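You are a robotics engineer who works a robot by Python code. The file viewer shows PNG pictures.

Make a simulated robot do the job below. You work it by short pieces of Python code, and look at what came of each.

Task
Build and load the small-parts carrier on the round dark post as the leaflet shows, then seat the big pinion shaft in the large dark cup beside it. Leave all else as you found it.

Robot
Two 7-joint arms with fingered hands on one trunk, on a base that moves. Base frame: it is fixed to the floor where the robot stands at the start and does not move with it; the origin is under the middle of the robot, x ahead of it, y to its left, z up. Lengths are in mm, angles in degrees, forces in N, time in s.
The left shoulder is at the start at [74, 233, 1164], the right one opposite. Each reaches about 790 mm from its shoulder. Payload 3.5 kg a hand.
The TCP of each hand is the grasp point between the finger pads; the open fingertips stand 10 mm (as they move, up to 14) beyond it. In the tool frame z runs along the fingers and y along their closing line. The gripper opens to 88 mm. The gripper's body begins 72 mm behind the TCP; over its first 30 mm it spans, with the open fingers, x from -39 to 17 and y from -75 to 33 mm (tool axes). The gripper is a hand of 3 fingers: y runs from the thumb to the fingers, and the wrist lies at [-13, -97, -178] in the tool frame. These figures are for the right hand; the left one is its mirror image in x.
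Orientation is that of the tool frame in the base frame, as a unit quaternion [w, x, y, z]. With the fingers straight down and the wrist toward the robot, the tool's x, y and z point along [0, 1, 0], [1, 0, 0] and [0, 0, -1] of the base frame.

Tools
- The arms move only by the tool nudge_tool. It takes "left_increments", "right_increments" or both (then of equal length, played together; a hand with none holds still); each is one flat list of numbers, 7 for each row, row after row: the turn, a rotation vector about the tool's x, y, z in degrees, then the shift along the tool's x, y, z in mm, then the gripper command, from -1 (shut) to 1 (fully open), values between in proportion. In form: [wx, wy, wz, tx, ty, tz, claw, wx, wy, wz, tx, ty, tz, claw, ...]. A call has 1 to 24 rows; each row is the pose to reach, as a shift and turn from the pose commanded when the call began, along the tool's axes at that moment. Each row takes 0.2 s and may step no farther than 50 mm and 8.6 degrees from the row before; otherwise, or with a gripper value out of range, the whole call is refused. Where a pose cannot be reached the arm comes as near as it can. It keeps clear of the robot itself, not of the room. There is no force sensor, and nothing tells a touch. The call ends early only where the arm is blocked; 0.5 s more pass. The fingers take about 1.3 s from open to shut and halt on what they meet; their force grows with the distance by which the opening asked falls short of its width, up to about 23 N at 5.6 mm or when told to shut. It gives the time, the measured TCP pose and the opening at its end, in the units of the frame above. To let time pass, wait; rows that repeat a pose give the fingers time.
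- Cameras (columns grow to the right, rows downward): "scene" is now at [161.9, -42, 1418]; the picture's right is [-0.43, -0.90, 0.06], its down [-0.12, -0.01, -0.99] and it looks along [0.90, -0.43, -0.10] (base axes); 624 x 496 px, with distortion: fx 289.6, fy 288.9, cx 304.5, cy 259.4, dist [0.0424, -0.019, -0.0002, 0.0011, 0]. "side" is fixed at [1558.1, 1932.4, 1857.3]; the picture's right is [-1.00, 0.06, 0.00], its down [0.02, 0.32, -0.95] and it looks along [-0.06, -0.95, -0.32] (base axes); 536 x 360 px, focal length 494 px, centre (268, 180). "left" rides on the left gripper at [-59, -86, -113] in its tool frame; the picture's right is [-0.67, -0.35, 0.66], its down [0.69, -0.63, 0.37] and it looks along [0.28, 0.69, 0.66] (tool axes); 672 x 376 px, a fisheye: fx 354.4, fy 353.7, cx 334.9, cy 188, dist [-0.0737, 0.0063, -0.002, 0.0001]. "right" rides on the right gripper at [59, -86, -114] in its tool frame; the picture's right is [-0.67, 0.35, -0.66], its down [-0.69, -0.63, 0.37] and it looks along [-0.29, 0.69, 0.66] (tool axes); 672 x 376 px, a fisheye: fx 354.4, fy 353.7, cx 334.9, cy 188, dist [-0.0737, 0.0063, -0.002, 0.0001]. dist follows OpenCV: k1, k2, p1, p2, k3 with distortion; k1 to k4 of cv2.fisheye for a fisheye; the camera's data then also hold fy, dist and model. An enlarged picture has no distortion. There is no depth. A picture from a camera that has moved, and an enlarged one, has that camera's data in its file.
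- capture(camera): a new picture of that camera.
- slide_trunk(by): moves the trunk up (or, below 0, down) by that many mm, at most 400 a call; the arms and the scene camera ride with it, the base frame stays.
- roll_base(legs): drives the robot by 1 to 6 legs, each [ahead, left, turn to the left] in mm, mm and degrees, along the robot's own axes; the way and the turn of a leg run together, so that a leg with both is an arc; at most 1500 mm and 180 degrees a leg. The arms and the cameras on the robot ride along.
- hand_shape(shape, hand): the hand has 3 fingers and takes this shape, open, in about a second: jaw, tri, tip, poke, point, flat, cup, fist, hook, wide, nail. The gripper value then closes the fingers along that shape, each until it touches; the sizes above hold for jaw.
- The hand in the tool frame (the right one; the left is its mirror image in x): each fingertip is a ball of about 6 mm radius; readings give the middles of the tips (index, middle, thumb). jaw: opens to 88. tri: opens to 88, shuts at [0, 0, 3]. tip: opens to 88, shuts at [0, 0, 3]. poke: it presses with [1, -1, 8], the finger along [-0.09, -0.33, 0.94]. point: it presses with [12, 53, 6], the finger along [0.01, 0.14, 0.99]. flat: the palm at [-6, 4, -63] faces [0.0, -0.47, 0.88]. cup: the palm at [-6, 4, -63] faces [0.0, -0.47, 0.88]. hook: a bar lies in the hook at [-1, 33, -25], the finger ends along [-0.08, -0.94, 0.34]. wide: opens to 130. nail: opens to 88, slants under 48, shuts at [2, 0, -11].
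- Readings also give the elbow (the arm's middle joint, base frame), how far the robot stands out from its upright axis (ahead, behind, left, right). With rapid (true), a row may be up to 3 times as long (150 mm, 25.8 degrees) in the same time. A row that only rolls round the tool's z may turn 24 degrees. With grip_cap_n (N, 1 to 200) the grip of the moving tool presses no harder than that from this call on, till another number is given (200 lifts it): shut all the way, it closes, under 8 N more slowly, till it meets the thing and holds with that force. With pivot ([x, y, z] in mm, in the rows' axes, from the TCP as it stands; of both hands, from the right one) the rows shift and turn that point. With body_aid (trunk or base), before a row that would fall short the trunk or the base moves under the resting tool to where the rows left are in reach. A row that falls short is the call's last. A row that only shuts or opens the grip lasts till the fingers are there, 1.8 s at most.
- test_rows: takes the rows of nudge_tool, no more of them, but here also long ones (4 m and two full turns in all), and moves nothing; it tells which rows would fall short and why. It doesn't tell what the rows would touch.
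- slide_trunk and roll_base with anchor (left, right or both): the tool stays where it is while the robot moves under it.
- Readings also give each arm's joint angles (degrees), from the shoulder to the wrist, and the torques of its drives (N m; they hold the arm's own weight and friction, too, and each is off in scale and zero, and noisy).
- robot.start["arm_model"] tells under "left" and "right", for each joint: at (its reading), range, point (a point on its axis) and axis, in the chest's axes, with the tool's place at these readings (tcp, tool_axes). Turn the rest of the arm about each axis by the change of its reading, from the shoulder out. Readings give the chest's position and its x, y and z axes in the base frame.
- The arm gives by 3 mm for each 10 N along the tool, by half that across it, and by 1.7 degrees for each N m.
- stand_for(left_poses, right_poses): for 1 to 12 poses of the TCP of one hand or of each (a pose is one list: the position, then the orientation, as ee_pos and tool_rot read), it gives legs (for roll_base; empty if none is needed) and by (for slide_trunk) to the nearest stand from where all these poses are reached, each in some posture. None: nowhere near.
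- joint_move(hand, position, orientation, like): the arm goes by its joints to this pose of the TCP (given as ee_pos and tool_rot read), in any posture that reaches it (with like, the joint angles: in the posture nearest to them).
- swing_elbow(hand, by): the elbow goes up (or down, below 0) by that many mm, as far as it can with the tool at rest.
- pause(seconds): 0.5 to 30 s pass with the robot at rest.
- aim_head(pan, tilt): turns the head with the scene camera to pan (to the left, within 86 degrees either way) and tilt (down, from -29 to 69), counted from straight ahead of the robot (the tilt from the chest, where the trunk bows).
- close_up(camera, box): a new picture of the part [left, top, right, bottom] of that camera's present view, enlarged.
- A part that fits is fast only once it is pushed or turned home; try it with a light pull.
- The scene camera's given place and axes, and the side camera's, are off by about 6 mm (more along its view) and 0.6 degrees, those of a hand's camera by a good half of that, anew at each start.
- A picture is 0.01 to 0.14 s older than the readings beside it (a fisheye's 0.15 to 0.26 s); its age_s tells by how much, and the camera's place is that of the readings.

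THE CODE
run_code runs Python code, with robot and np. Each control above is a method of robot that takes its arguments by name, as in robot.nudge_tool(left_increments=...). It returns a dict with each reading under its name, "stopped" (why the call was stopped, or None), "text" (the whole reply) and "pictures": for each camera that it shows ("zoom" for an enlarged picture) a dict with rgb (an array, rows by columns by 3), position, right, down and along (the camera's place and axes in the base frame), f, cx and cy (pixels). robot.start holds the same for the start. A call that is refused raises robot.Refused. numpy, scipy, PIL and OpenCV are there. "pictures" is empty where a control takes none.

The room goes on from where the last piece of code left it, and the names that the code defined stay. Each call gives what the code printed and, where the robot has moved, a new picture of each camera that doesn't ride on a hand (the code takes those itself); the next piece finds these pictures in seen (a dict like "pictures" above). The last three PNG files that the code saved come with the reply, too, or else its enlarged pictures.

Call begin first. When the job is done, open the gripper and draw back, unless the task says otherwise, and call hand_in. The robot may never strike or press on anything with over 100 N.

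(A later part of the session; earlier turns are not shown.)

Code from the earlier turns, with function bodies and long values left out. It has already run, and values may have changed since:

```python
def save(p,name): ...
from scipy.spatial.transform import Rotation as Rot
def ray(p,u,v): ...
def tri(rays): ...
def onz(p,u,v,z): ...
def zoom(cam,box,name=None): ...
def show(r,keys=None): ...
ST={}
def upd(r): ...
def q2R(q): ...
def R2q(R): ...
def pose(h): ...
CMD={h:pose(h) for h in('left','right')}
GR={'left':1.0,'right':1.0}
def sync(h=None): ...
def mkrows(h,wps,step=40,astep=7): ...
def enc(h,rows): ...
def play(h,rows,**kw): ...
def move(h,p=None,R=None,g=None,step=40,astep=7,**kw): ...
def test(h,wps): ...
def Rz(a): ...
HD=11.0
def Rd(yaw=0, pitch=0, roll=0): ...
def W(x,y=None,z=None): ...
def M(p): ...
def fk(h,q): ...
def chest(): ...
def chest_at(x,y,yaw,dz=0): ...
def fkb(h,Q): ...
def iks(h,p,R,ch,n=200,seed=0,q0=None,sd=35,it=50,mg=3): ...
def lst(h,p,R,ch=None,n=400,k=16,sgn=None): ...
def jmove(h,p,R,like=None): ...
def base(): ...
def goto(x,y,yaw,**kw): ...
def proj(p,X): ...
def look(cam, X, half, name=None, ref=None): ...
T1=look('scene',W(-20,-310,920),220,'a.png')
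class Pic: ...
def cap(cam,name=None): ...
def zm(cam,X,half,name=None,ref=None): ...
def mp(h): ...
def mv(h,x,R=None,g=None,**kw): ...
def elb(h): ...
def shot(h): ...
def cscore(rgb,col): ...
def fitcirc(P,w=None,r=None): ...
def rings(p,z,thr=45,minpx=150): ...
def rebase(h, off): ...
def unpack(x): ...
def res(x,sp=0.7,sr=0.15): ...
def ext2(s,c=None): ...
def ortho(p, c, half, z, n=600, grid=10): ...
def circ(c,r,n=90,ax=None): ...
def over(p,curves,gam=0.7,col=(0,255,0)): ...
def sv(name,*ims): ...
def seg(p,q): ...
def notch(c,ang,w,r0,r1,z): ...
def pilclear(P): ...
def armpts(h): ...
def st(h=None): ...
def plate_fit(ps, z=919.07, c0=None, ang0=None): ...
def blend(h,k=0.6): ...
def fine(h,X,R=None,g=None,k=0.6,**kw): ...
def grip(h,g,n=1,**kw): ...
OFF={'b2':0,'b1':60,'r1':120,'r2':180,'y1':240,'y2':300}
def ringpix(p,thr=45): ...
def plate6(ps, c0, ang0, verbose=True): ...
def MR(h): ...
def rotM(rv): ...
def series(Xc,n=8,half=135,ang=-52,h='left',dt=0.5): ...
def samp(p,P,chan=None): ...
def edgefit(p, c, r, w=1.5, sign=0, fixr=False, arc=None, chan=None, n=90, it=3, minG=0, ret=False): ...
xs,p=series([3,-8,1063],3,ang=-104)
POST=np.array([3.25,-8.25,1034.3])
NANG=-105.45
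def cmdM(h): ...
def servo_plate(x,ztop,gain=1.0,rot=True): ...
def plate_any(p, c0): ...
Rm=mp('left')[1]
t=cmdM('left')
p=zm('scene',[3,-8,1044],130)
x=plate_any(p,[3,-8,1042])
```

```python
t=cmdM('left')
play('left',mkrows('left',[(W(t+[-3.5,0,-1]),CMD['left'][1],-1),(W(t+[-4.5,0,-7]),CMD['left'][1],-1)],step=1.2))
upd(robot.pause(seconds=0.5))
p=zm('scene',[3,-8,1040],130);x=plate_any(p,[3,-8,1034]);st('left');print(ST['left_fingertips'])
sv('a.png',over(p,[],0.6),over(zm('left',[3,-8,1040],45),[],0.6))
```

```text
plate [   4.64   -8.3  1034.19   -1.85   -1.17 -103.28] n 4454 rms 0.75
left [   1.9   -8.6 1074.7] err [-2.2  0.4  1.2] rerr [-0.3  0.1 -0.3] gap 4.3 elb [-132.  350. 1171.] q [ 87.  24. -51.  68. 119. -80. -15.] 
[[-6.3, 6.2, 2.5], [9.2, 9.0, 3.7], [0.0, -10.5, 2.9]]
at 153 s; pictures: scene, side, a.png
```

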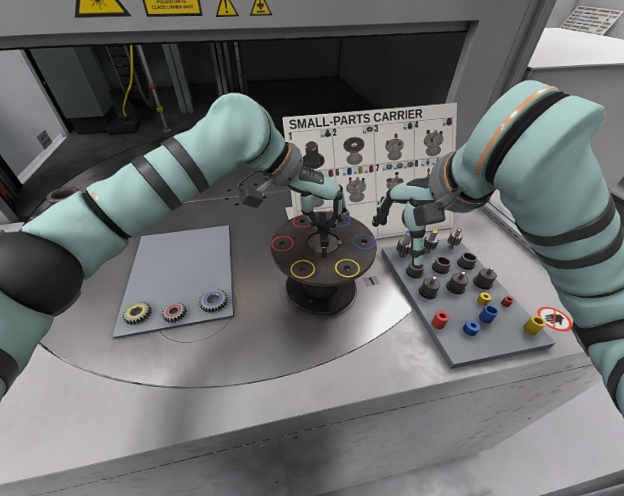

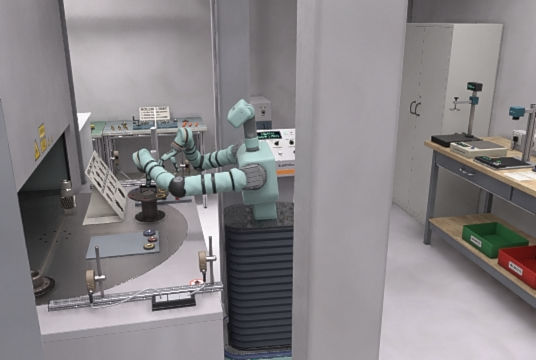

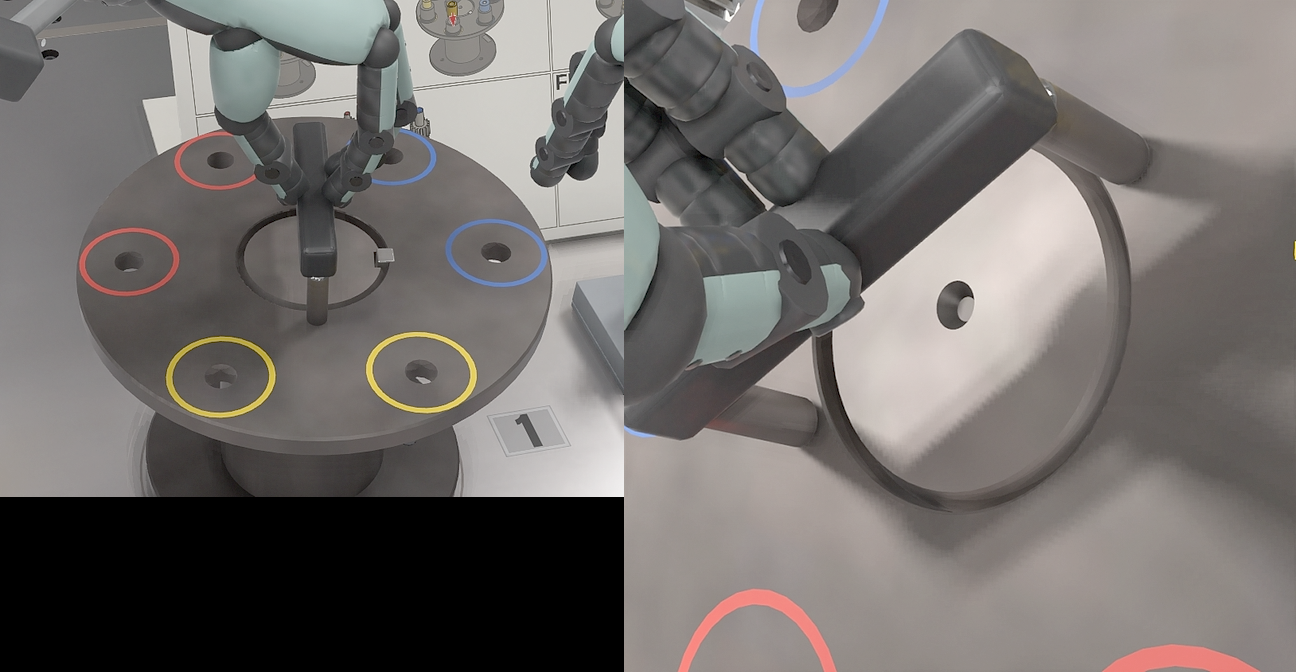

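```python
t=cmdM('left')
mv('left',t+[0.5,0,-3],step=1)
p=zm('scene',[3,-8,1040],130);x=plate_any(p,[3,-8,1033])
grip('left',0.1);upd(robot.pause(seconds=0.5))
p=zm('scene',[3,-8,1040],130);x=plate_any(p,[3,-8,1033]);st('left')
mv('left',cmdM('left')+[0,0,50],step=15)
p=zm('scene',[3,-8,1040],130);x=plate_any(p,[3,-8,1033])
sv('a.png',over(p,[],0.6),over(zm('left',[3,-8,1035],45),[],0.6))
```

```text
plate [   4.38   -8.41 1032.84   -0.04   -0.02 -103.18] n 4422 rms 0.75
plate [   4.62   -8.54 1032.84   -0.07    0.08 -103.26] n 4447 rms 0.74
left [   1.8   -9.4 1072.1] err [-2.7 -0.4  1.6] rerr [-0.3  0.  -0.3] gap 47.5 elb [-133.  346. 1169.] q [ 86.  24. -51.  68. 119. -79. -16.] 
plate [   4.88   -8.66 1032.65   -0.03    0.04 -103.21] n 4436 rms 0.75
at 158 s; pictures: scene, side, a.png
```

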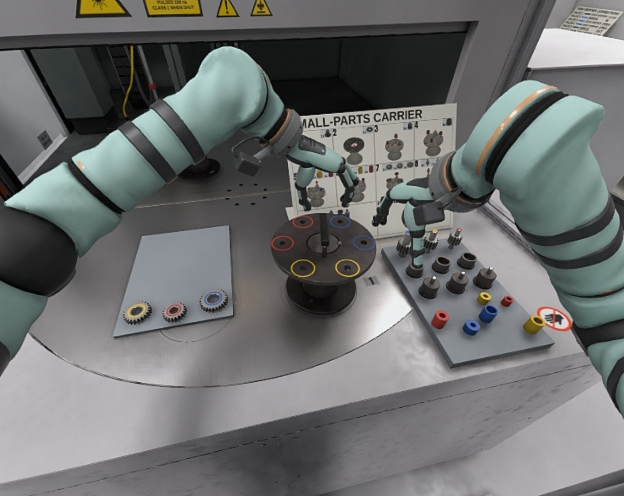

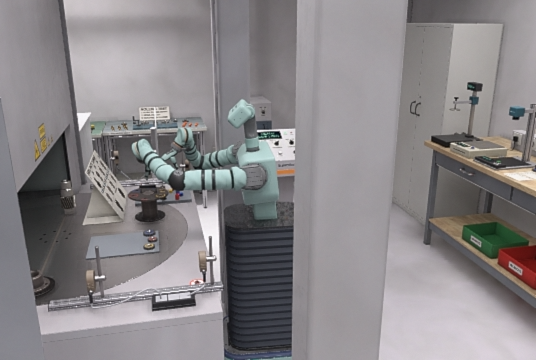

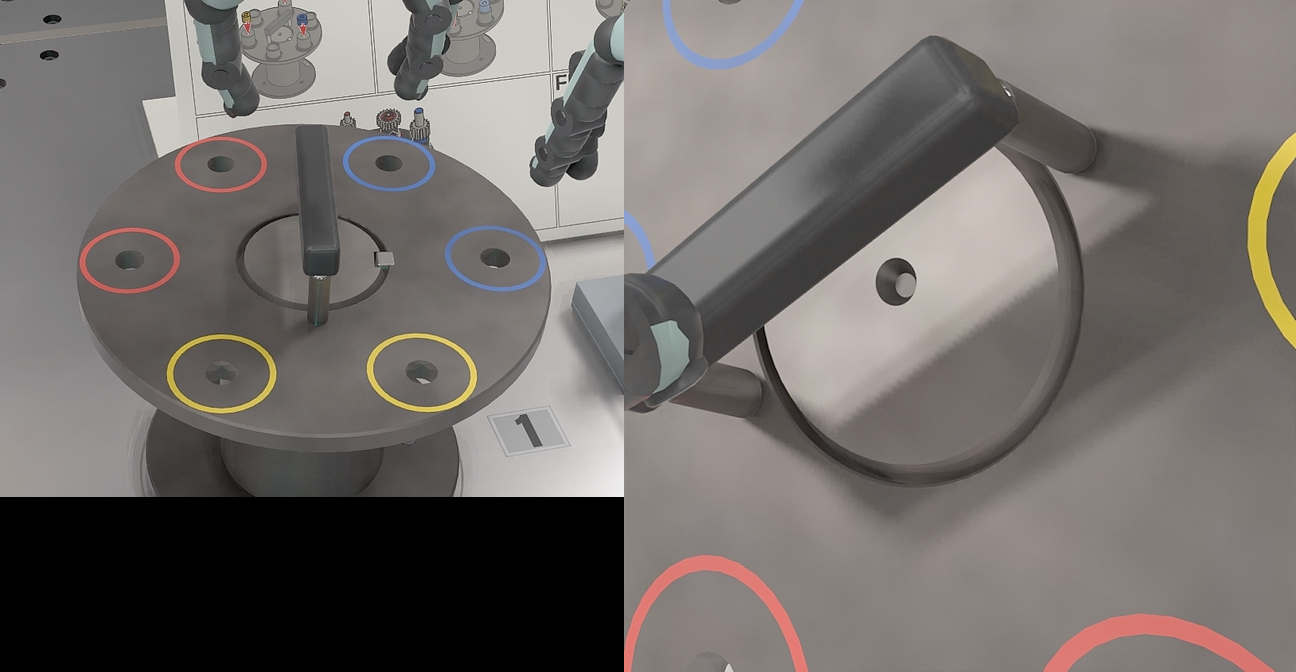

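```python
PLATE=x.copy()
mv('left',[-10,60,1160],g=0.3);mv('left',[-20,300,1150],Rd(-50));st('left')
upd(robot.aim_head(pan=-22,tilt=42))
pt=zm('scene',[-40,-290,930],210,'a.png')
def chest_at(x,y,yaw,z):
    pit=np.interp(z,[1150,1186,1270],[8,5.9,2.1]);dx=np.interp(z,[1150,1186,1270],[17,7,-13])
    return W(x,y,z)+Rz(HD+yaw)@np.array([dx,0,0]),Rz(HD+yaw)@Rot.from_euler('y',pit,degrees=True).as_matrix()
for bx,by,bw,z in[(-525,154,-8,1186),(-525,205,0,1186),(-525,205,0,1270),(-525,180,10,1186),(-525,180,10,1270),(-540,160,20,1230),(-525,240,0,1186)]:
    ch=chest_at(bx,by,bw,z);s=''
    for X_,yaw in(([-150,-370,935],0),([-150,-370,1100],0),([-150,-370,1100],30),([70,-360,980],0),([70,-360,980],30),([-100,-200,1100],20),([-70,-10,1100],20),([70,40,1100],20)):
        Q,P=iks('right',W(X_),Rd(yaw),ch,q0=[50,50,-30,100,80,-90,60],n=60,sd=30)
        m=(Q[:,5]<0)&(P[:,3,2]<z+60)
        s+=' %3d/%3d'%((min(pilclear(p) for p in P[m]),Q[m,3].mean()) if m.any() else (0,0))
    print(bx,by,bw,z,s)
```

```text
left [ -23.1  303.3 1149.7] err [-3.1  3.3 -0.3] rerr [-0.3 -0.2 -0.1] gap 54.4 elb [-245.  608. 1253.] q [ 79.  82. -48. 112. 122. -79.  32.] 
-525 154 -8 1186    0/105   0/104   0/ 92 105/ 53 182/ 10   0/115 131/118 220/ 78
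-525 205 0 1186    0/ 98   0/ 97   0/ 83 140/ 50   0/  0  31/113 123/125 243/ 90
-525 205 0 1270    0/ 89   0/ 97   0/ 82 186/ 27   0/  0  31/112 119/122 240/ 85
-525 180 10 1186    0/106   0/106   0/ 92 114/ 67 157/ 45  14/122 138/133 245/101
-525 180 10 1270    0/ 98   0/106   0/ 93 129/ 56 198/ 21  11/121 133/131 236/ 97
-540 160 20 1230    0/106   0/111   0/ 97 111/ 69 150/ 48   6/127 141/137 243/105
-525 240 0 1186   16/ 90  17/ 89  12/ 72 188/ 34   0/  0  64/108 119/123 252/ 90
at 163 s; pictures: scene, side, a.png
```

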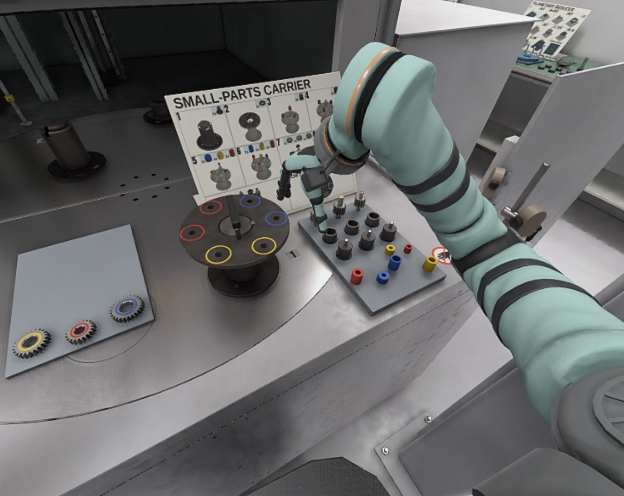

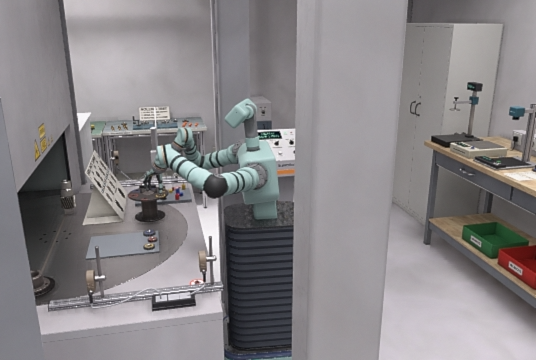

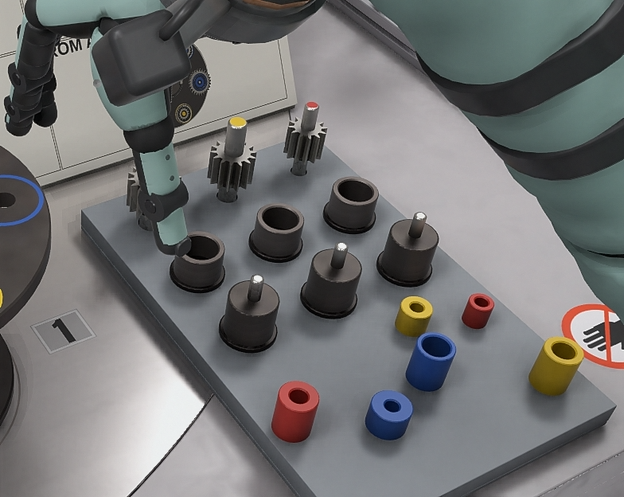

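```python
t1=Pic('scene',T1)
pairs={'pinY':((229,132),(237,123)),'pinR':((301,113),(312,105)),'cup1':((196,256),(201,247)),'cup2':((273,223),(280,217)),'cup3':((346,194),(354,188)),
'ph1':((254,287),(258,280)),'ph2':((334,255),(342,247)),'ph3':((411,222),(420,216)),'bushY':((410,310),(416,307)),'bushR':((474,305),(481,302)),'bushB':((388,408),(391,406)),
'slvB':((430,350),(436,347)),'slvY':((554,352),(562,350)),'slvR':((298,401),(298,395))}
PARTS={}
for n,(u1,u2) in pairs.items():
    Xp,e=tri([t1.ray(*u1),pt.ray(*u2)]);PARTS[n]=Xp;print(n,Xp,np.round(e,1))
print('pinB',t1.onz([152,153],PARTS['pinY'][2]))
for n,(u1,u2) in {'BL':((76,220),(81,210)),'FR':((609,407),(616,406))}.items(): print(n,tri([t1.ray(*u1),pt.ray(*u2)]))
st('right')
```

```text
pinY [  42.35 -279.85  979.48] [0.2 0.2]
pinR [  29.86 -331.14  984.25] [0.1 0.1]
cup1 [ -16.67 -214.43  944.72] [0.5 0.5]
cup2 [ -11.42 -282.15  938.03] [0. 0.]
cup3 [ -31.08 -323.22  960.38] [0.3 0.3]
ph1 [ -54.97 -231.73  940.58] [0. 0.]
ph2 [ -82.66 -266.34  974.58] [0.5 0.5]
ph3 [ -80.01 -332.36  969.49] [0.1 0.1]
bushY [-105.34 -323.47  916.63] [0. 0.]
bushR [-133.13 -346.05  934.37] [0.1 0.1]
bushB [-137.68 -287.    873.7 ] [0.3 0.3]
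slvB [-146.19 -297.18  931.9 ] [0.2 0.2]
slvY [-190.59 -350.94  942.79] [0.1 0.1]
slvR [-154.8  -180.42  964.31] [0.1 0.1]
pinB [  49.86 -222.51  979.48]
BL (array([  64.4 , -174.43,  931.1 ]), [0.41416270339298156, 0.4141627033929568])
FR (array([-230.72, -358.35,  929.42]), [0.31084214854950787, 0.3108421485497182])
right [-100.2  -84.  1109.9] err [-0.4  4.3  1. ] rerr [-0.2 -0.1  0.3] gap 88.1 elb [-294. -286. 1083.] q [  56.   44.  -13.  126.  115. -147.  102.] pil 141
at 163 s; pictures: none, as the robot has not moved
```

```python
mv('right',[-100,-85,1160]);st('right')
goto(-525,215,0);st()
def tabclear(P):
    pts=np.concatenate([P[i]+(P[i+1]-P[i])*np.linspace(0,1,12)[:,None] for i in range(2,5)])
    d1=np.hypot(np.maximum(-205-pts[:,0],0),np.maximum(pts[:,2]-900,0))
    dx=np.maximum(-235-pts[:,0],0);dy=np.maximum(np.maximum(pts[:,1]+170,-380-pts[:,1]),0)
    d2=np.sqrt(dx**2+dy**2+np.maximum(pts[:,2]-np.interp(pts[:,0],[-120,-80],[950,990]),0)**2)
    d3=np.hypot(np.maximum(np.hypot(pts[:,0]-4,pts[:,1]+8)-100,0),np.maximum(pts[:,2]-1110,0))
    return min(d1.min(),d2.min(),d3.min())
LOG=[]
def gmove(X,R=None,g=None,chunk=70,achunk=15,step=25,astep=5,pmin=115,verbose=False,k=0.3):
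    h='right';R=CMD[h][1] if R is None else R;g=GR[h] if g is None else g
    p0,R0=cmdM(h),CMD[h][1];rv=Rot.from_matrix(R0.T@R).as_rotvec();X=np.array(X,float)
    n=max(1,int(np.ceil(max(np.linalg.norm(X-p0)/chunk,np.degrees(np.linalg.norm(rv))/achunk))))
    for i in range(1,n+1):
        if k and i>1: blend(h,k)
        r=mv(h,p0+(X-p0)*i/n,R0@Rot.from_rotvec(rv*i/n).as_matrix(),g,step=step,astep=astep)
        P=armpts(h);pc,tc=pilclear(P),tabclear(P);LOG.append((cmdM(h),ST['right_joint angles'],pc,tc))
        if verbose: print(cmdM(h).round(0),elb(h).round(0),np.round(ST['right_joint angles']),'pil %.0f tab %.0f'%(pc,tc))
        if r['stopped'] or 'out of reach' in r['text']: raise RuntimeError('gmove: '+str(r['stopped'])+r['text'][-500:])
        if pc<pmin:
            upd(robot.swing_elbow(hand=h,by=float(-min(80,max(25,(pmin+25-pc)*1.2)))))
            P=armpts(h);pc,tc=pilclear(P),tabclear(P)
            if verbose: print('  swung',elb(h).round(0),np.round(ST['right_joint angles']),'pil %.0f tab %.0f'%(pc,tc))
        if pc<85 or tc<80: raise RuntimeError('gmove: clearance pil %.0f tab %.0f'%(pc,tc))
blend('right',1)
gmove([-90,-150,1150],Rd(-20),g=1.0,verbose=True)
gmove([-110,-240,1060],Rd(-35),verbose=True);st('right')
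v1=zm('right',[-60,-270,940],110,'a.png')
```

```text
right [-102.2  -79.4 1161.9] err [-2.2  5.6  1.9] rerr [-0.2  0.1  0.2] gap 88.1 elb [-282. -305. 1154.] q [  68.   53.  -19.  123.  122. -140.  103.] pil 135
base [-528.83  209.05    0.1 ] None
left [ -50.9  430.7 1148.8] err [0. 0. 0.] rerr [-0.  0. -0.] gap 54.4 elb [-311.  700. 1252.] q [ 79.  82. -49. 112. 123. -80.  32.] 
right [ -77.9   42.5 1161.9] err [0. 0. 0.] rerr [0. 0. 0.] gap 88.1 elb [-231. -211. 1153.] q [  68.   53.  -19.  123.  122. -140.  103.] pil 240
[ -82.  -22. 1158.] [-270. -251. 1164.] [  62.   63.  -16.  125.  122. -139.  107.] pil 185 tab 216
[ -86.  -86. 1154.] [-312. -282. 1161.] [  53.   70.   -8.  125.  121. -139.  109.] pil 133 tab 227
[ -90. -150. 1150.] [-347. -301. 1160.] [  44.   76.   -0.  122.  118. -139.  110.] pil 94 tab 239
  swung [-325. -283. 1124.] [  44.   67.    4.  122.  127. -157.  120.] pil 121 tab 202
[-100. -195. 1105.] [-367. -295. 1101.] [  30.   66.   11.  123.  113. -148.  112.] pil 86 tab 198
  swung [-351. -280. 1072.] [  32.   61.   14.  123.  120. -162.  119.] pil 106 tab 173
[-110. -240. 1060.] [-383. -273. 1034.] [  22.   55.   20.  123.  102. -153.  108.] pil 97 tab 163
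  swung [-372. -258. 1018.] [  24.   50.   22.  123.  107. -163.  113.] pil 116 tab 146
right [-108.9 -237.9 1060.5] err [1.1 2.1 0.5] rerr [ 0.1  0.  -0.1] gap 88.1 elb [-372. -258. 1018.] q [  24.   50.   22.  123.  107. -163.  113.] pil 116
at 175 s; pictures: scene, side, a.png
```

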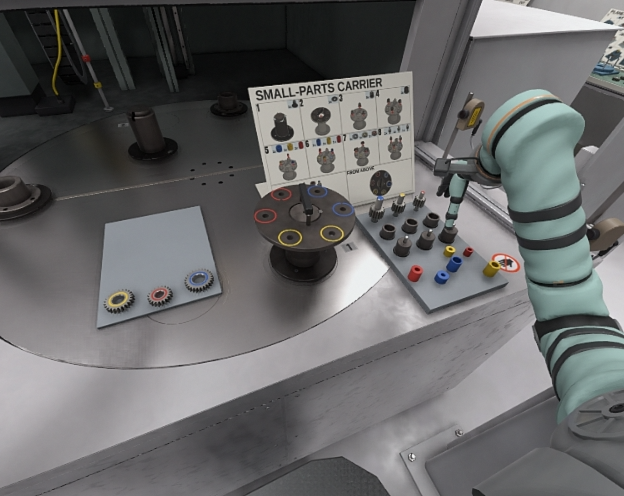

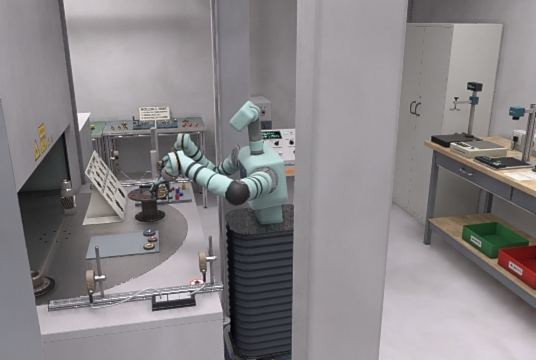

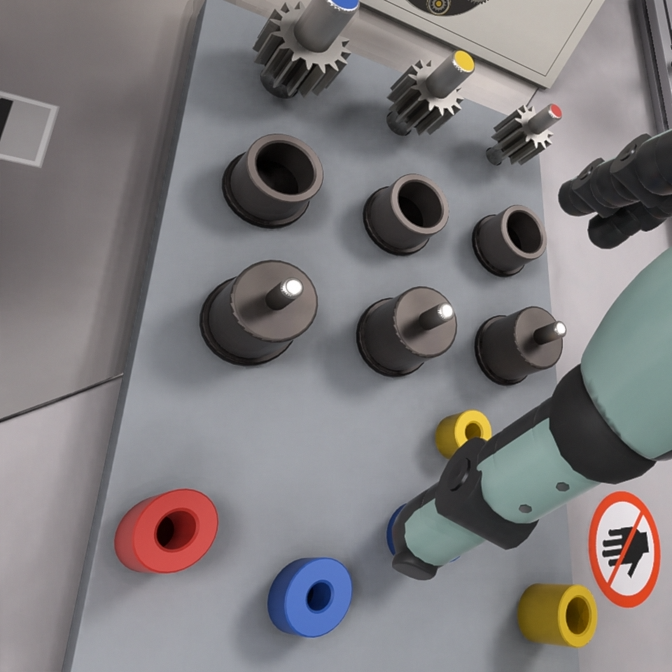

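```python
def chest_at(x,y,yaw,z):
    pit=np.interp(z,[1150,1186,1270,1310],[8,5.9,2.1,0]);dx=np.interp(z,[1150,1186,1270,1310],[17,7,-13,-23])
    return W(x,y,z)+Rz(HD+yaw)@np.array([dx,0,0]),Rz(HD+yaw)@Rot.from_euler('y',pit,degrees=True).as_matrix()
for bx,by,bw,z in[(-529,209,0,1186),(-529,209,0,1270),(-529,209,0,1330),(-529,209,0,1380),(-515,250,0,1330)]:
    ch=chest_at(bx,by,bw,z);s=''
    for X_,yaw in(([-190,-350,935],-40),([-190,-350,1000],-40),([-150,-190,1000],-20),([-130,-200,1130],0),([35,-335,975],-20),([-70,-10,1120],20),([70,40,1120],20)):
        Q,P=iks('right',W(X_),Rd(yaw),ch,q0=[30,40,10,100,80,-120,80],n=150,sd=25)
        m=(Q[:,5]<0)&(Q[:,5]>-150)&(P[:,3,2]<z+60)
        m&=np.array([tabclear(p)>100 for p in P],bool)
        if m.any():
            c=np.array([pilclear(p) for p in P[m]]);ok=c>110;zz=P[m][ok,3,2]
            s+=' | %3d'%c.max()+(' %4d-%4d'%(zz.min(),zz.max()) if ok.any() else '    -     ')
        else: s+=' |   none       '
    print(bx,by,bw,z,s)
v2=zm('scene',[-70,-270,930],200,'a.png')
```

```text
-529 209 0 1186  | 156  912- 938 | 136  943- 953 | 138  961- 985 |  87    -      | 171 1033-1094 | 226 1072-1237 | 278 1136-1204
-529 209 0 1270  | 158  983-1016 | 157  996-1022 | 260  979-1067 | 142 1069-1090 | 261 1087-1219 | 262 1061-1279 | 293 1143-1244
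-529 209 0 1330  | 158 1040-1076 | 158 1047-1078 | 260 1033-1128 | 216 1078-1130 | 269 1150-1245 | 336 1079-1304 | 337 1150-1276
-529 209 0 1380  | 158 1087-1127 | 158 1091-1127 | 260 1080-1179 | 242 1108-1180 | 263 1207-1270 | 336 1111-1325 | 337 1182-1304
-515 250 0 1330  | 158 1046-1105 | 158 1054-1107 | 260 1035-1184 | 230 1083-1183 | 284 1167-1247 | 369 1076-1324 | 378 1145-1280
at 175 s; pictures: a.png
```

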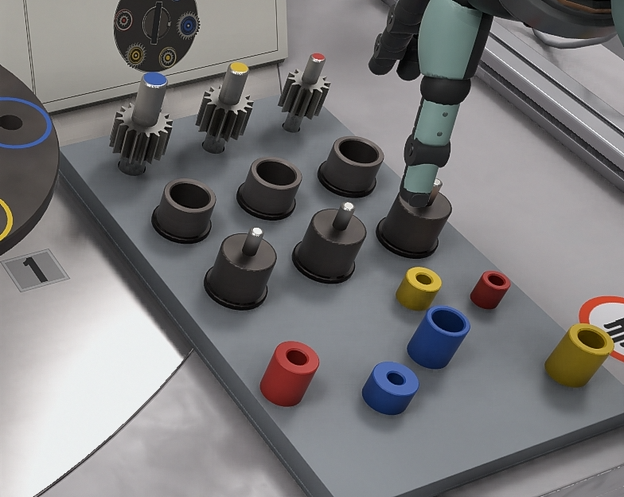

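```python
gmove([-90,-190,1080],Rd(-25),pmin=95,verbose=True)
for i in range(4):
    r=upd(robot.slide_trunk(by=36,anchor='right'));sync();st('right');print(r['stopped'],ST['chest position'])
    if pilclear(armpts('right'))<115:
        upd(robot.swing_elbow(hand='right',by=-50));st('right')
st('left')
```

```text
[ -90. -190. 1080.] [-358. -277. 1063.] [  30.   59.   12.  123.  108. -150.  107.] pil 105 tab 166
right [ -90.3 -190.6 1081.7] err [0. 0. 0.] rerr [0. 0. 0.] gap 88.1 elb [-364. -249. 1054.] q [  26.   49.   13.  122.   96. -150.  100.] pil 128
None [1441.3, -285.6, 1220.2]
right [ -90.5 -190.5 1081.6] err [0. 0. 0.] rerr [0. 0. 0.] gap 88.1 elb [-380. -217. 1053.] q [  22.   40.   13.  121.   82. -143.   88.] pil 153
None [1434.0, -286.7, 1257.5]
right [ -90.1 -190.2 1082. ] err [0. 0. 0.] rerr [0. 0. 0.] gap 88.1 elb [-400. -209. 1075.] q [  18.   36.   12.  119.   70. -131.   77.] pil 161
None [1427.8, -287.1, 1294.0]
right [ -90.5 -190.7 1081.7] err [0. 0. 0.] rerr [-0. -0. -0.] gap 88.1 elb [-421. -203. 1096.] q [  13.   35.    9.  116.   61. -120.   71.] pil 165
None [1423.3, -288.5, 1329.9]
left [ -50.   428.9 1291.6] err [0. 0. 0.] rerr [-0. -0.  0.] gap 54.4 elb [-319.  688. 1384.] q [ 74.  75. -48. 105. 121. -83.  30.]
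at 181 s; pictures: scene, side
```

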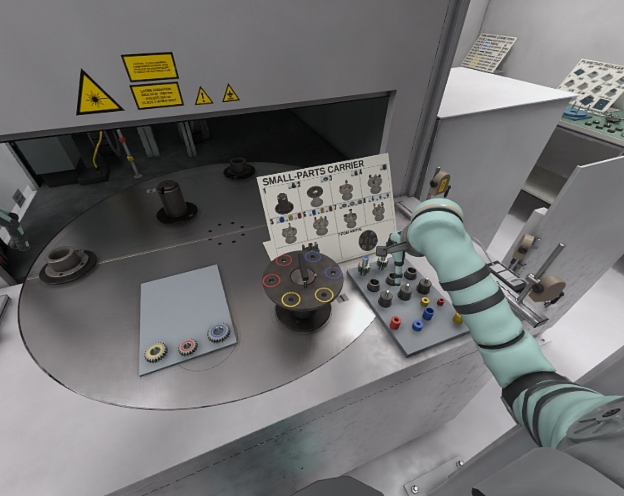

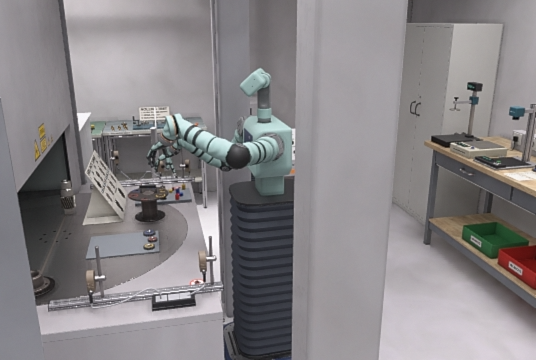

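```python
upd(robot.aim_head(pan=-25,tilt=48))
gmove([-20,-270,1040],Rd(-10),verbose=True);upd(robot.pause(seconds=0.5))
v3=zm('right',[-10,-270,945],75)
gmove([-110,-270,1020],Rd(-10),verbose=True);upd(robot.pause(seconds=0.5))
v4=zm('right',[-50,-270,945],85);v5=zm('right',[-140,-270,925],75)
sv('a.png',v3.rgb,v4.rgb);sv('b.png',v5.rgb)
for n,(u1,u2) in {'pinY':((463,61),(239,68)),'pinR':((556,111),(318,57)),'cup1':((286,165),(189,195)),'cup2':((421,202),(276,173)),'cup3':((523,229),(358,151)),'ph1':((293,287),(257,233)),'ph2':((446,311),(348,207)),'bushY':((473,430),(423,278)),'bushB':((320,594),(395,378)),'slvY':((579,614),(591,339)),'slvR':((177,528),(297,357))}.items():
    Xp,e=tri([v1.ray(*u1),v2.ray(*u2)]);PARTS[n]=Xp;print(n,Xp,np.round(e,1))
```

```text
[ -55. -230. 1061.] [-409. -218. 1116.] [  15.   39.   10.  102.   59. -103.   52.] pil 148 tab 204
[ -20. -270. 1040.] [-390. -224. 1133.] [ 20.  42.   9.  86.  61. -90.  32.] pil 143 tab 208
[ -65. -270. 1030.] [-433. -231. 1119.] [ 11.  42.  12.  96.  63. -91.  35.] pil 124 tab 214
[-110. -270. 1020.] [-479. -237. 1112.] [  2.  42.  15. 104.  65. -89.  34.] pil 110 tab 222
  swung [-457. -188. 1082.] [  6.  30.  25. 104.  61. -99.  27.] pil 150 tab 203
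pinY [  39.95 -277.21  982.5 ] [0.2 0.2]
pinR [  39.65 -340.34  975.3 ] [0.1 0.1]
cup1 [ -12.94 -215.91  942.14] [0.6 0.6]
cup2 [ -14.38 -278.78  941.15] [0.6 0.6]
cup3 [ -16.16 -339.76  941.76] [0.9 0.9]
ph1 [ -71.13 -215.33  962.13] [0.5 0.5]
ph2 [ -72.97 -276.9   962.69] [0.3 0.3]
bushY [-116.08 -306.83  934.92] [0.5 0.5]
bushB [-168.78 -241.22  934.59] [0.4 0.4]
slvY [-192.06 -349.06  945.06] [0.2 0.2]
slvR [-144.13 -192.28  945.97] [0.5 0.5]
at 188 s; pictures: scene, side, a.png, b.png
```

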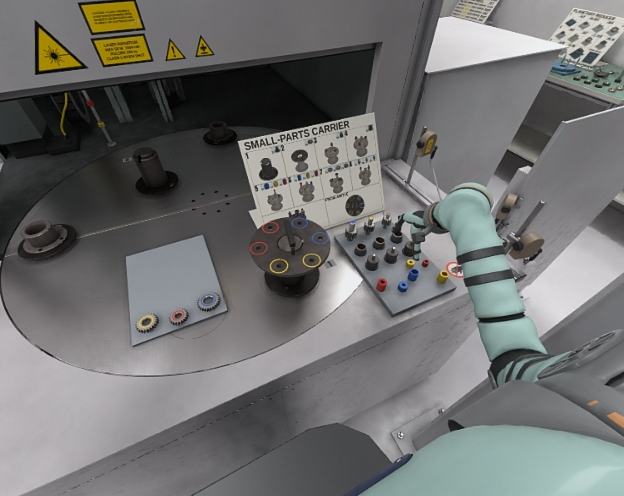

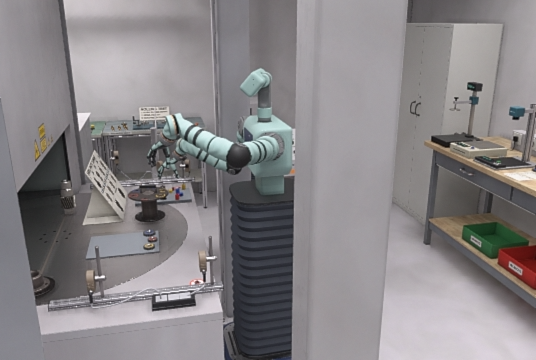

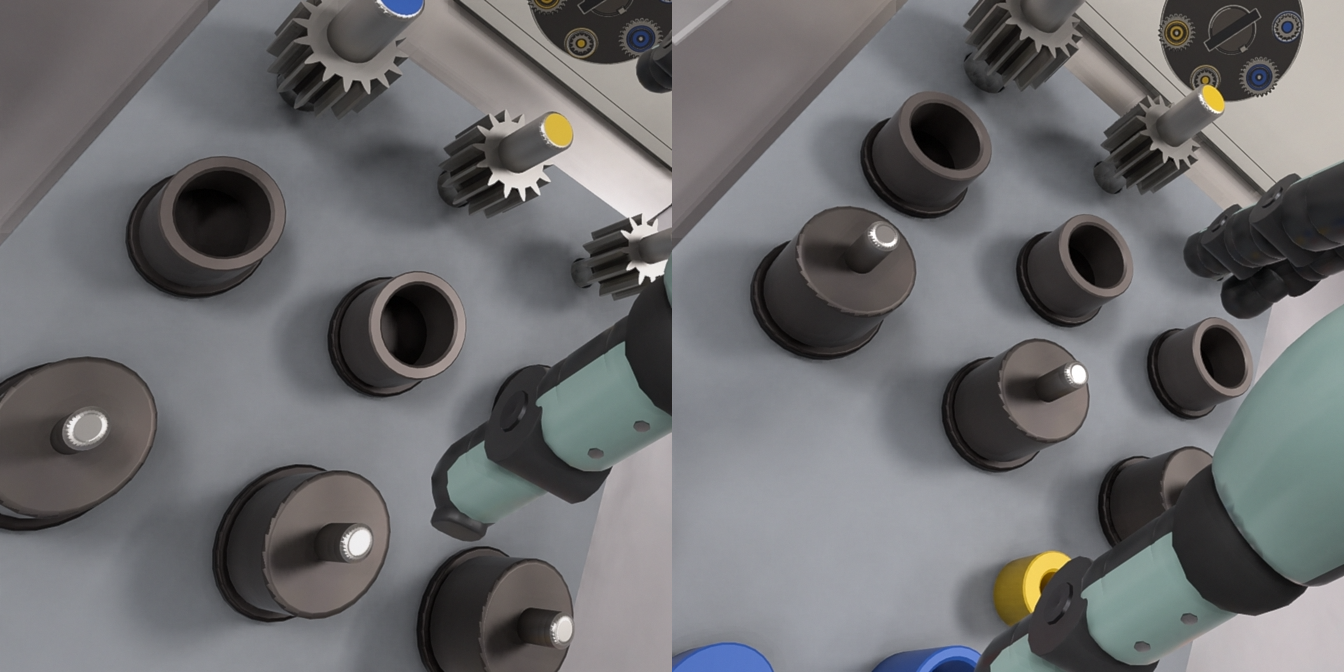

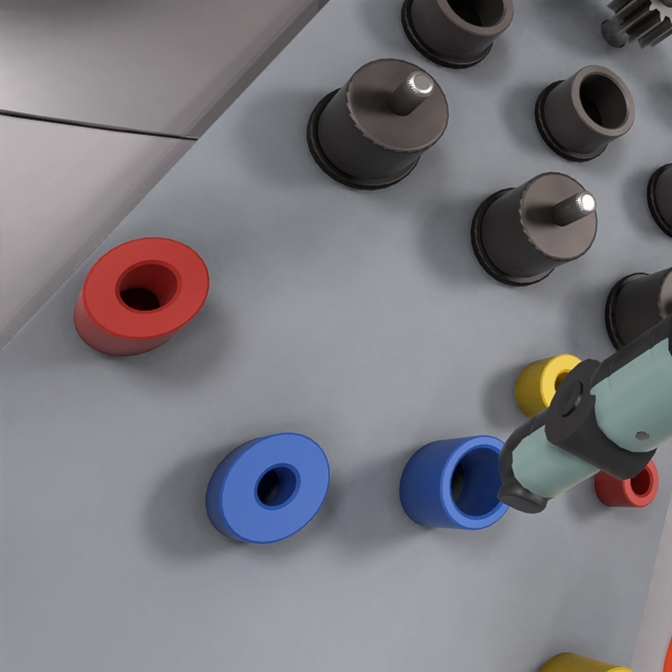

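```python
def inview(p,X,m=20):
    u,v=p.proj(X);return m<u<p.rgb.shape[1]-m and m<v<p.rgb.shape[0]-m
def multi(ps,c,r,w=2.5,col=None,sign=0,minin=0.5,verbose=False):
    c=np.array(c,float)
    for it in range(3):
        rays=[];rs=[]
        for p in ps:
            if not inview(p,c): continue
            e=edgefit(p,c,r,w=w if it==0 else 1.5,sign=sign,chan=None if col is None else cscore(p.rgb,col))
            if e is None or e[2]<minin: continue
            o=p.ext()[0];d=e[0]-o;rays.append((o,d/np.linalg.norm(d)));rs.append(e[1])
        if len(rays)<2: return None
        c,res_=tri(rays);r=np.median(rs)
    return c.round(2),r,np.round(rs,2),np.round(res_,1)
VS=[v1,v2,v3,v4,v5,t1,pt]
G={'cup1':([-13,-216,942],11.5),'cup2':([-14,-278,942],11.5),'cup3':([-15.5,-340,942],11.5)}
for n,(c,r) in G.items(): print(n,multi(VS,c,r,sign=1),multi(VS,c,15,w=1.5))
for n,c in {'ph1':[-71,-215,962],'ph2':[-72.5,-277,962],'ph3':[-74,-339,962]}.items(): print(n,multi(VS,c,2.6,w=1.5,sign=-1))
def model_over(p,items):
    cs=[]
    for c,prof in items:
        for r,z in prof: cs.append(circ([c[0],c[1],z],r,120))
    return over(p,cs,0.6)
sv('a.png',model_over(v4,[([-71.1,-215.3],[(3,962),(4,961),(4,947),(15,947),(16,946),(16,921),(18,921),(18,917)]),([-13,-216],[(11.5,942),(15,942),(16,941),(16,921),(18,921),(18,917)])]),ortho(v4,[-42,-215],50,946))
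```

```text
cup1 (array([ -14.61, -215.79,  943.33]), np.float64(11.64), array([11.57, 12.08, 11.71, 11.46, 12.04, 11.44]), array([0.7, 0.4, 1.3, 1.5, 0.2, 0.6])) (array([ -14.23, -215.87,  942.83]), np.float64(15.205), array([15.15, 15.54, 15.05, 13.28, 15.47, 15.26]), array([0.9, 0.2, 1.1, 0.5, 0.1, 0.5]))
cup2 (array([ -16.34, -277.26,  944.08]), np.float64(12.05), array([12.06, 12.06, 12.14, 11.42, 11.41, 12.05, 12.01]), array([0.6, 0.5, 1.1, 1. , 1. , 0.5, 0.6])) (array([ -15.87, -276.76,  941.88]), np.float64(13.3), array([13.24, 13.29, 13.38, 13.36, 13.26, 13.31]), array([0.8, 0.4, 1. , 1. , 0.6, 0.6]))
cup3 (array([ -17.64, -339.16,  943.47]), np.float64(12.05), array([12.05, 12.06, 11.42, 12.07, 12.05]), array([0.5, 0.2, 1. , 0.5, 0.5])) (array([ -21.72, -333.39,  948.91]), np.float64(13.26), array([12.8 , 13.26, 12.87, 13.6 , 13.43]), array([1.5, 1.4, 0.7, 0.7, 0.5]))
ph1 (array([ -71.81, -214.45,  965.34]), np.float64(2.65), array([2.59, 2.61, 3.14, 3.43, 3.39, 2.64, 2.65]), array([0.3, 0.6, 1.2, 1.5, 1.5, 0.9, 0.9]))
ph2 (array([ -73.85, -275.7 ,  965.55]), np.float64(3.0), array([3.  , 2.7 , 3.  , 3.05, 3.08, 2.71, 2.69]), array([1. , 0.4, 0.8, 1.2, 1.1, 0.6, 0.7]))
ph3 (array([ -75.3 , -338.72,  964.02]), np.float64(2.6), array([2.64, 1.87, 2.72, 2.39, 2.62, 2.58]), array([1.1, 0.4, 0.5, 1.2, 0.2, 0.1]))
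at 188 s; pictures: a.png
```

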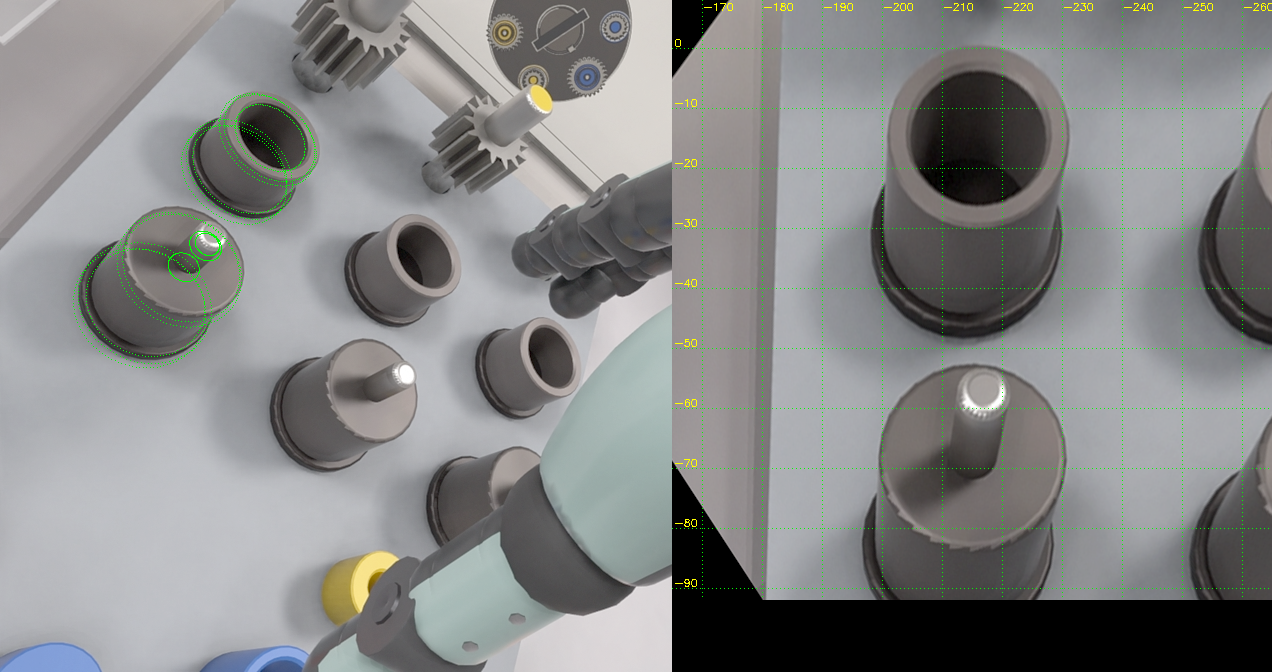

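```python
sv('a.png',ortho(v3,[-15,-216],20,943.3,400,5),ortho(v3,[-16,-277],20,943.3,400,5),ortho(v4,[-17.5,-339],20,943.3,400,5))
sv('b.png',ortho(v4,[-72,-214.5],20,949,400,5),ortho(v3,[-74,-276],20,949,400,5),ortho(v1,[-75,-338],20,949,400,5))
for n,c,r,col in[('slvR',[-145,-192,946],12,'r'),('bushB',[-169,-241,935],11.5,'b'),('slvB',[-150,-285,946],11.5,'b'),('slvY',[-192,-349,946],11.5,'y'),('bushY',[-117,-306,935],9.5,'y'),('bushR',[-133,-345,935],8,'r')]:
    print(n,[ (p.onz(p.proj(c),c[2])[:2].round(0)) for p in [v1]])
sv('c.png',ortho(v5,[-160,-235],60,946,600),ortho(v2,[-155,-320],60,935,600))
```

```text
slvR [array([-145., -192.])]
bushB [array([-169., -241.])]
slvB [array([-150., -285.])]
slvY [array([-192., -349.])]
bushY [array([-117., -306.])]
bushR [array([-133., -345.])]
at 188 s; pictures: a.png, b.png, c.png
```

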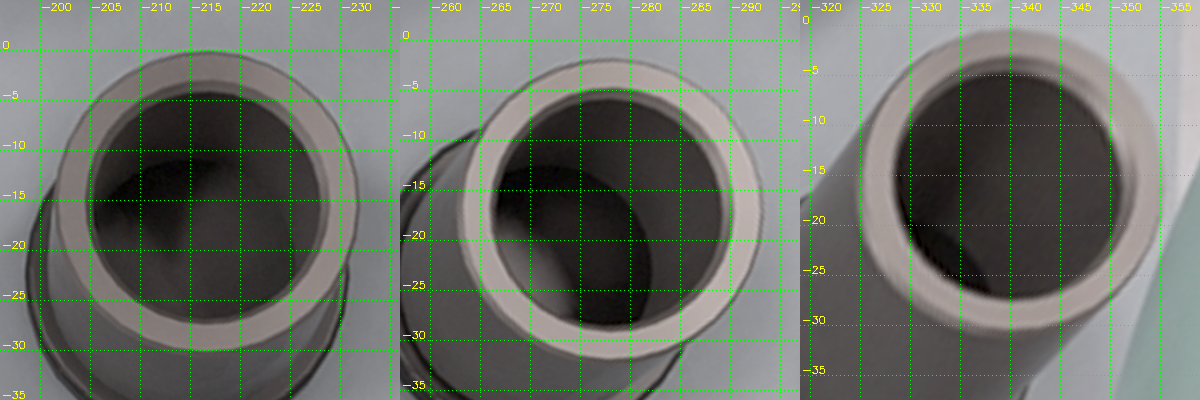

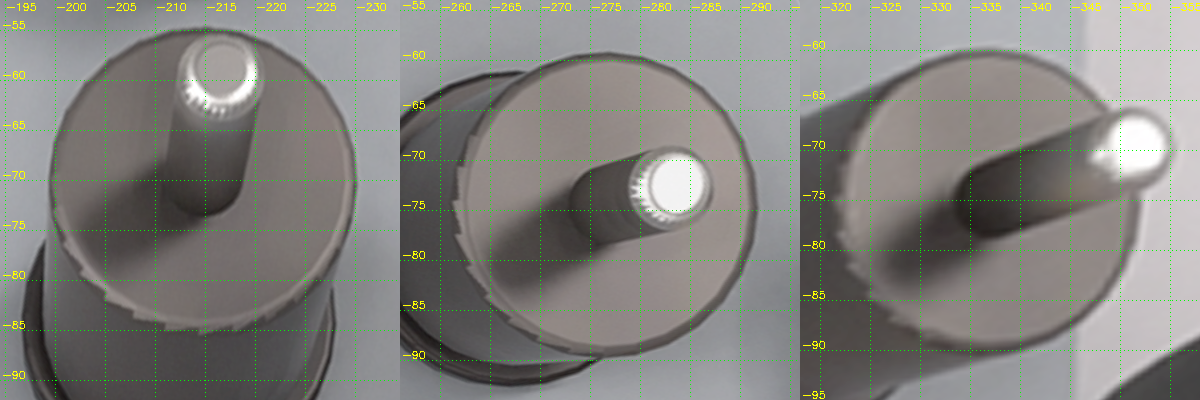

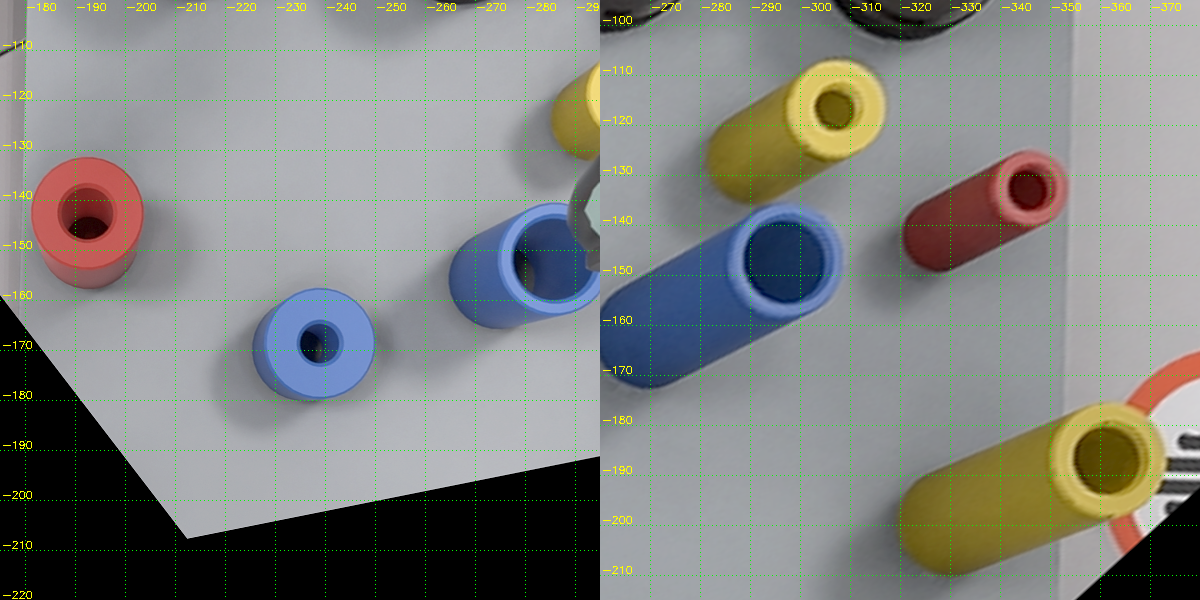

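```python
gmove([-90,-230,1040],Rd(-10))
def g4(gap): return float(np.clip(gap/44-1,-1,1))
ims=[]
for sh in('tri','tip','jaw'):
    upd(robot.hand_shape(shape=sh,hand='right'));GR['right']=1.0
    for gap in(60,44,30,20,10):
        grip('right',g4(gap));print(sh,gap,ST['right_finger_gap'],ST['right_fingertips'])
        if gap==30:
            p,R=mp('right');ims.append(zm('right',p+R@np.array([0,0,-5]),45).rgb[::2,::2])
sv('a.png',*ims)
```

```text
tri 60 60.1 [[6.6, 35.9, 4.2], [-6.5, 36.0, 4.2], [0.4, -36.1, 2.5]]
tri 44 43.2 [[7.6, 26.9, 2.6], [-6.9, 28.5, 2.3], [-0.1, -28.1, 3.2]]
tri 30 26.5 [[7.1, 17.8, 3.1], [-8.0, 17.0, 1.8], [1.1, -12.3, 0.1]]
tri 20 17.6 [[8.2, 14.6, 3.1], [-6.7, 16.3, 3.7], [-0.8, -15.3, 1.7]]
tri 10 9.7 [[6.6, 7.9, 2.1], [-6.4, 8.6, 1.9], [1.2, -4.3, 0.4]]
tip 60 58.3 [[-0.2, 32.6, 4.6], [-6.7, -3.3, -40.1], [0.2, -33.0, 3.4]]
tip 44 41.7 [[0.0, 27.0, 3.2], [-7.9, -2.6, -38.4], [0.1, -27.9, 3.3]]
tip 30 27.6 [[1.8, 15.8, 2.7], [-7.4, -2.8, -39.4], [0.8, -15.9, 1.5]]
tip 20 18.3 [[1.6, 10.9, 2.4], [-7.2, -2.4, -40.5], [-0.1, -11.0, 2.6]]
tip 10 9.8 [[0.6, 6.7, 2.5], [-7.2, -2.4, -40.5], [1.5, -5.9, 0.9]]
jaw 60 57.9 [[5.3, 34.9, 3.8], [-9.0, 33.7, 3.0], [0.1, -33.5, 2.7]]
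jaw 44 41.5 [[5.4, 27.0, 4.4], [-8.9, 26.8, 2.4], [0.3, -26.4, 2.3]]
jaw 30 28.7 [[5.1, 19.8, 2.7], [-8.6, 21.2, 3.2], [-0.3, -20.9, 2.8]]
jaw 20 17.5 [[5.1, 14.4, 3.9], [-9.5, 16.5, 4.0], [0.4, -15.0, 3.7]]
jaw 10 11.7 [[5.6, 10.9, 3.1], [-9.2, 11.8, 2.8], [-0.1, -11.6, 2.4]]
at 210 s; pictures: scene, side, a.png
```

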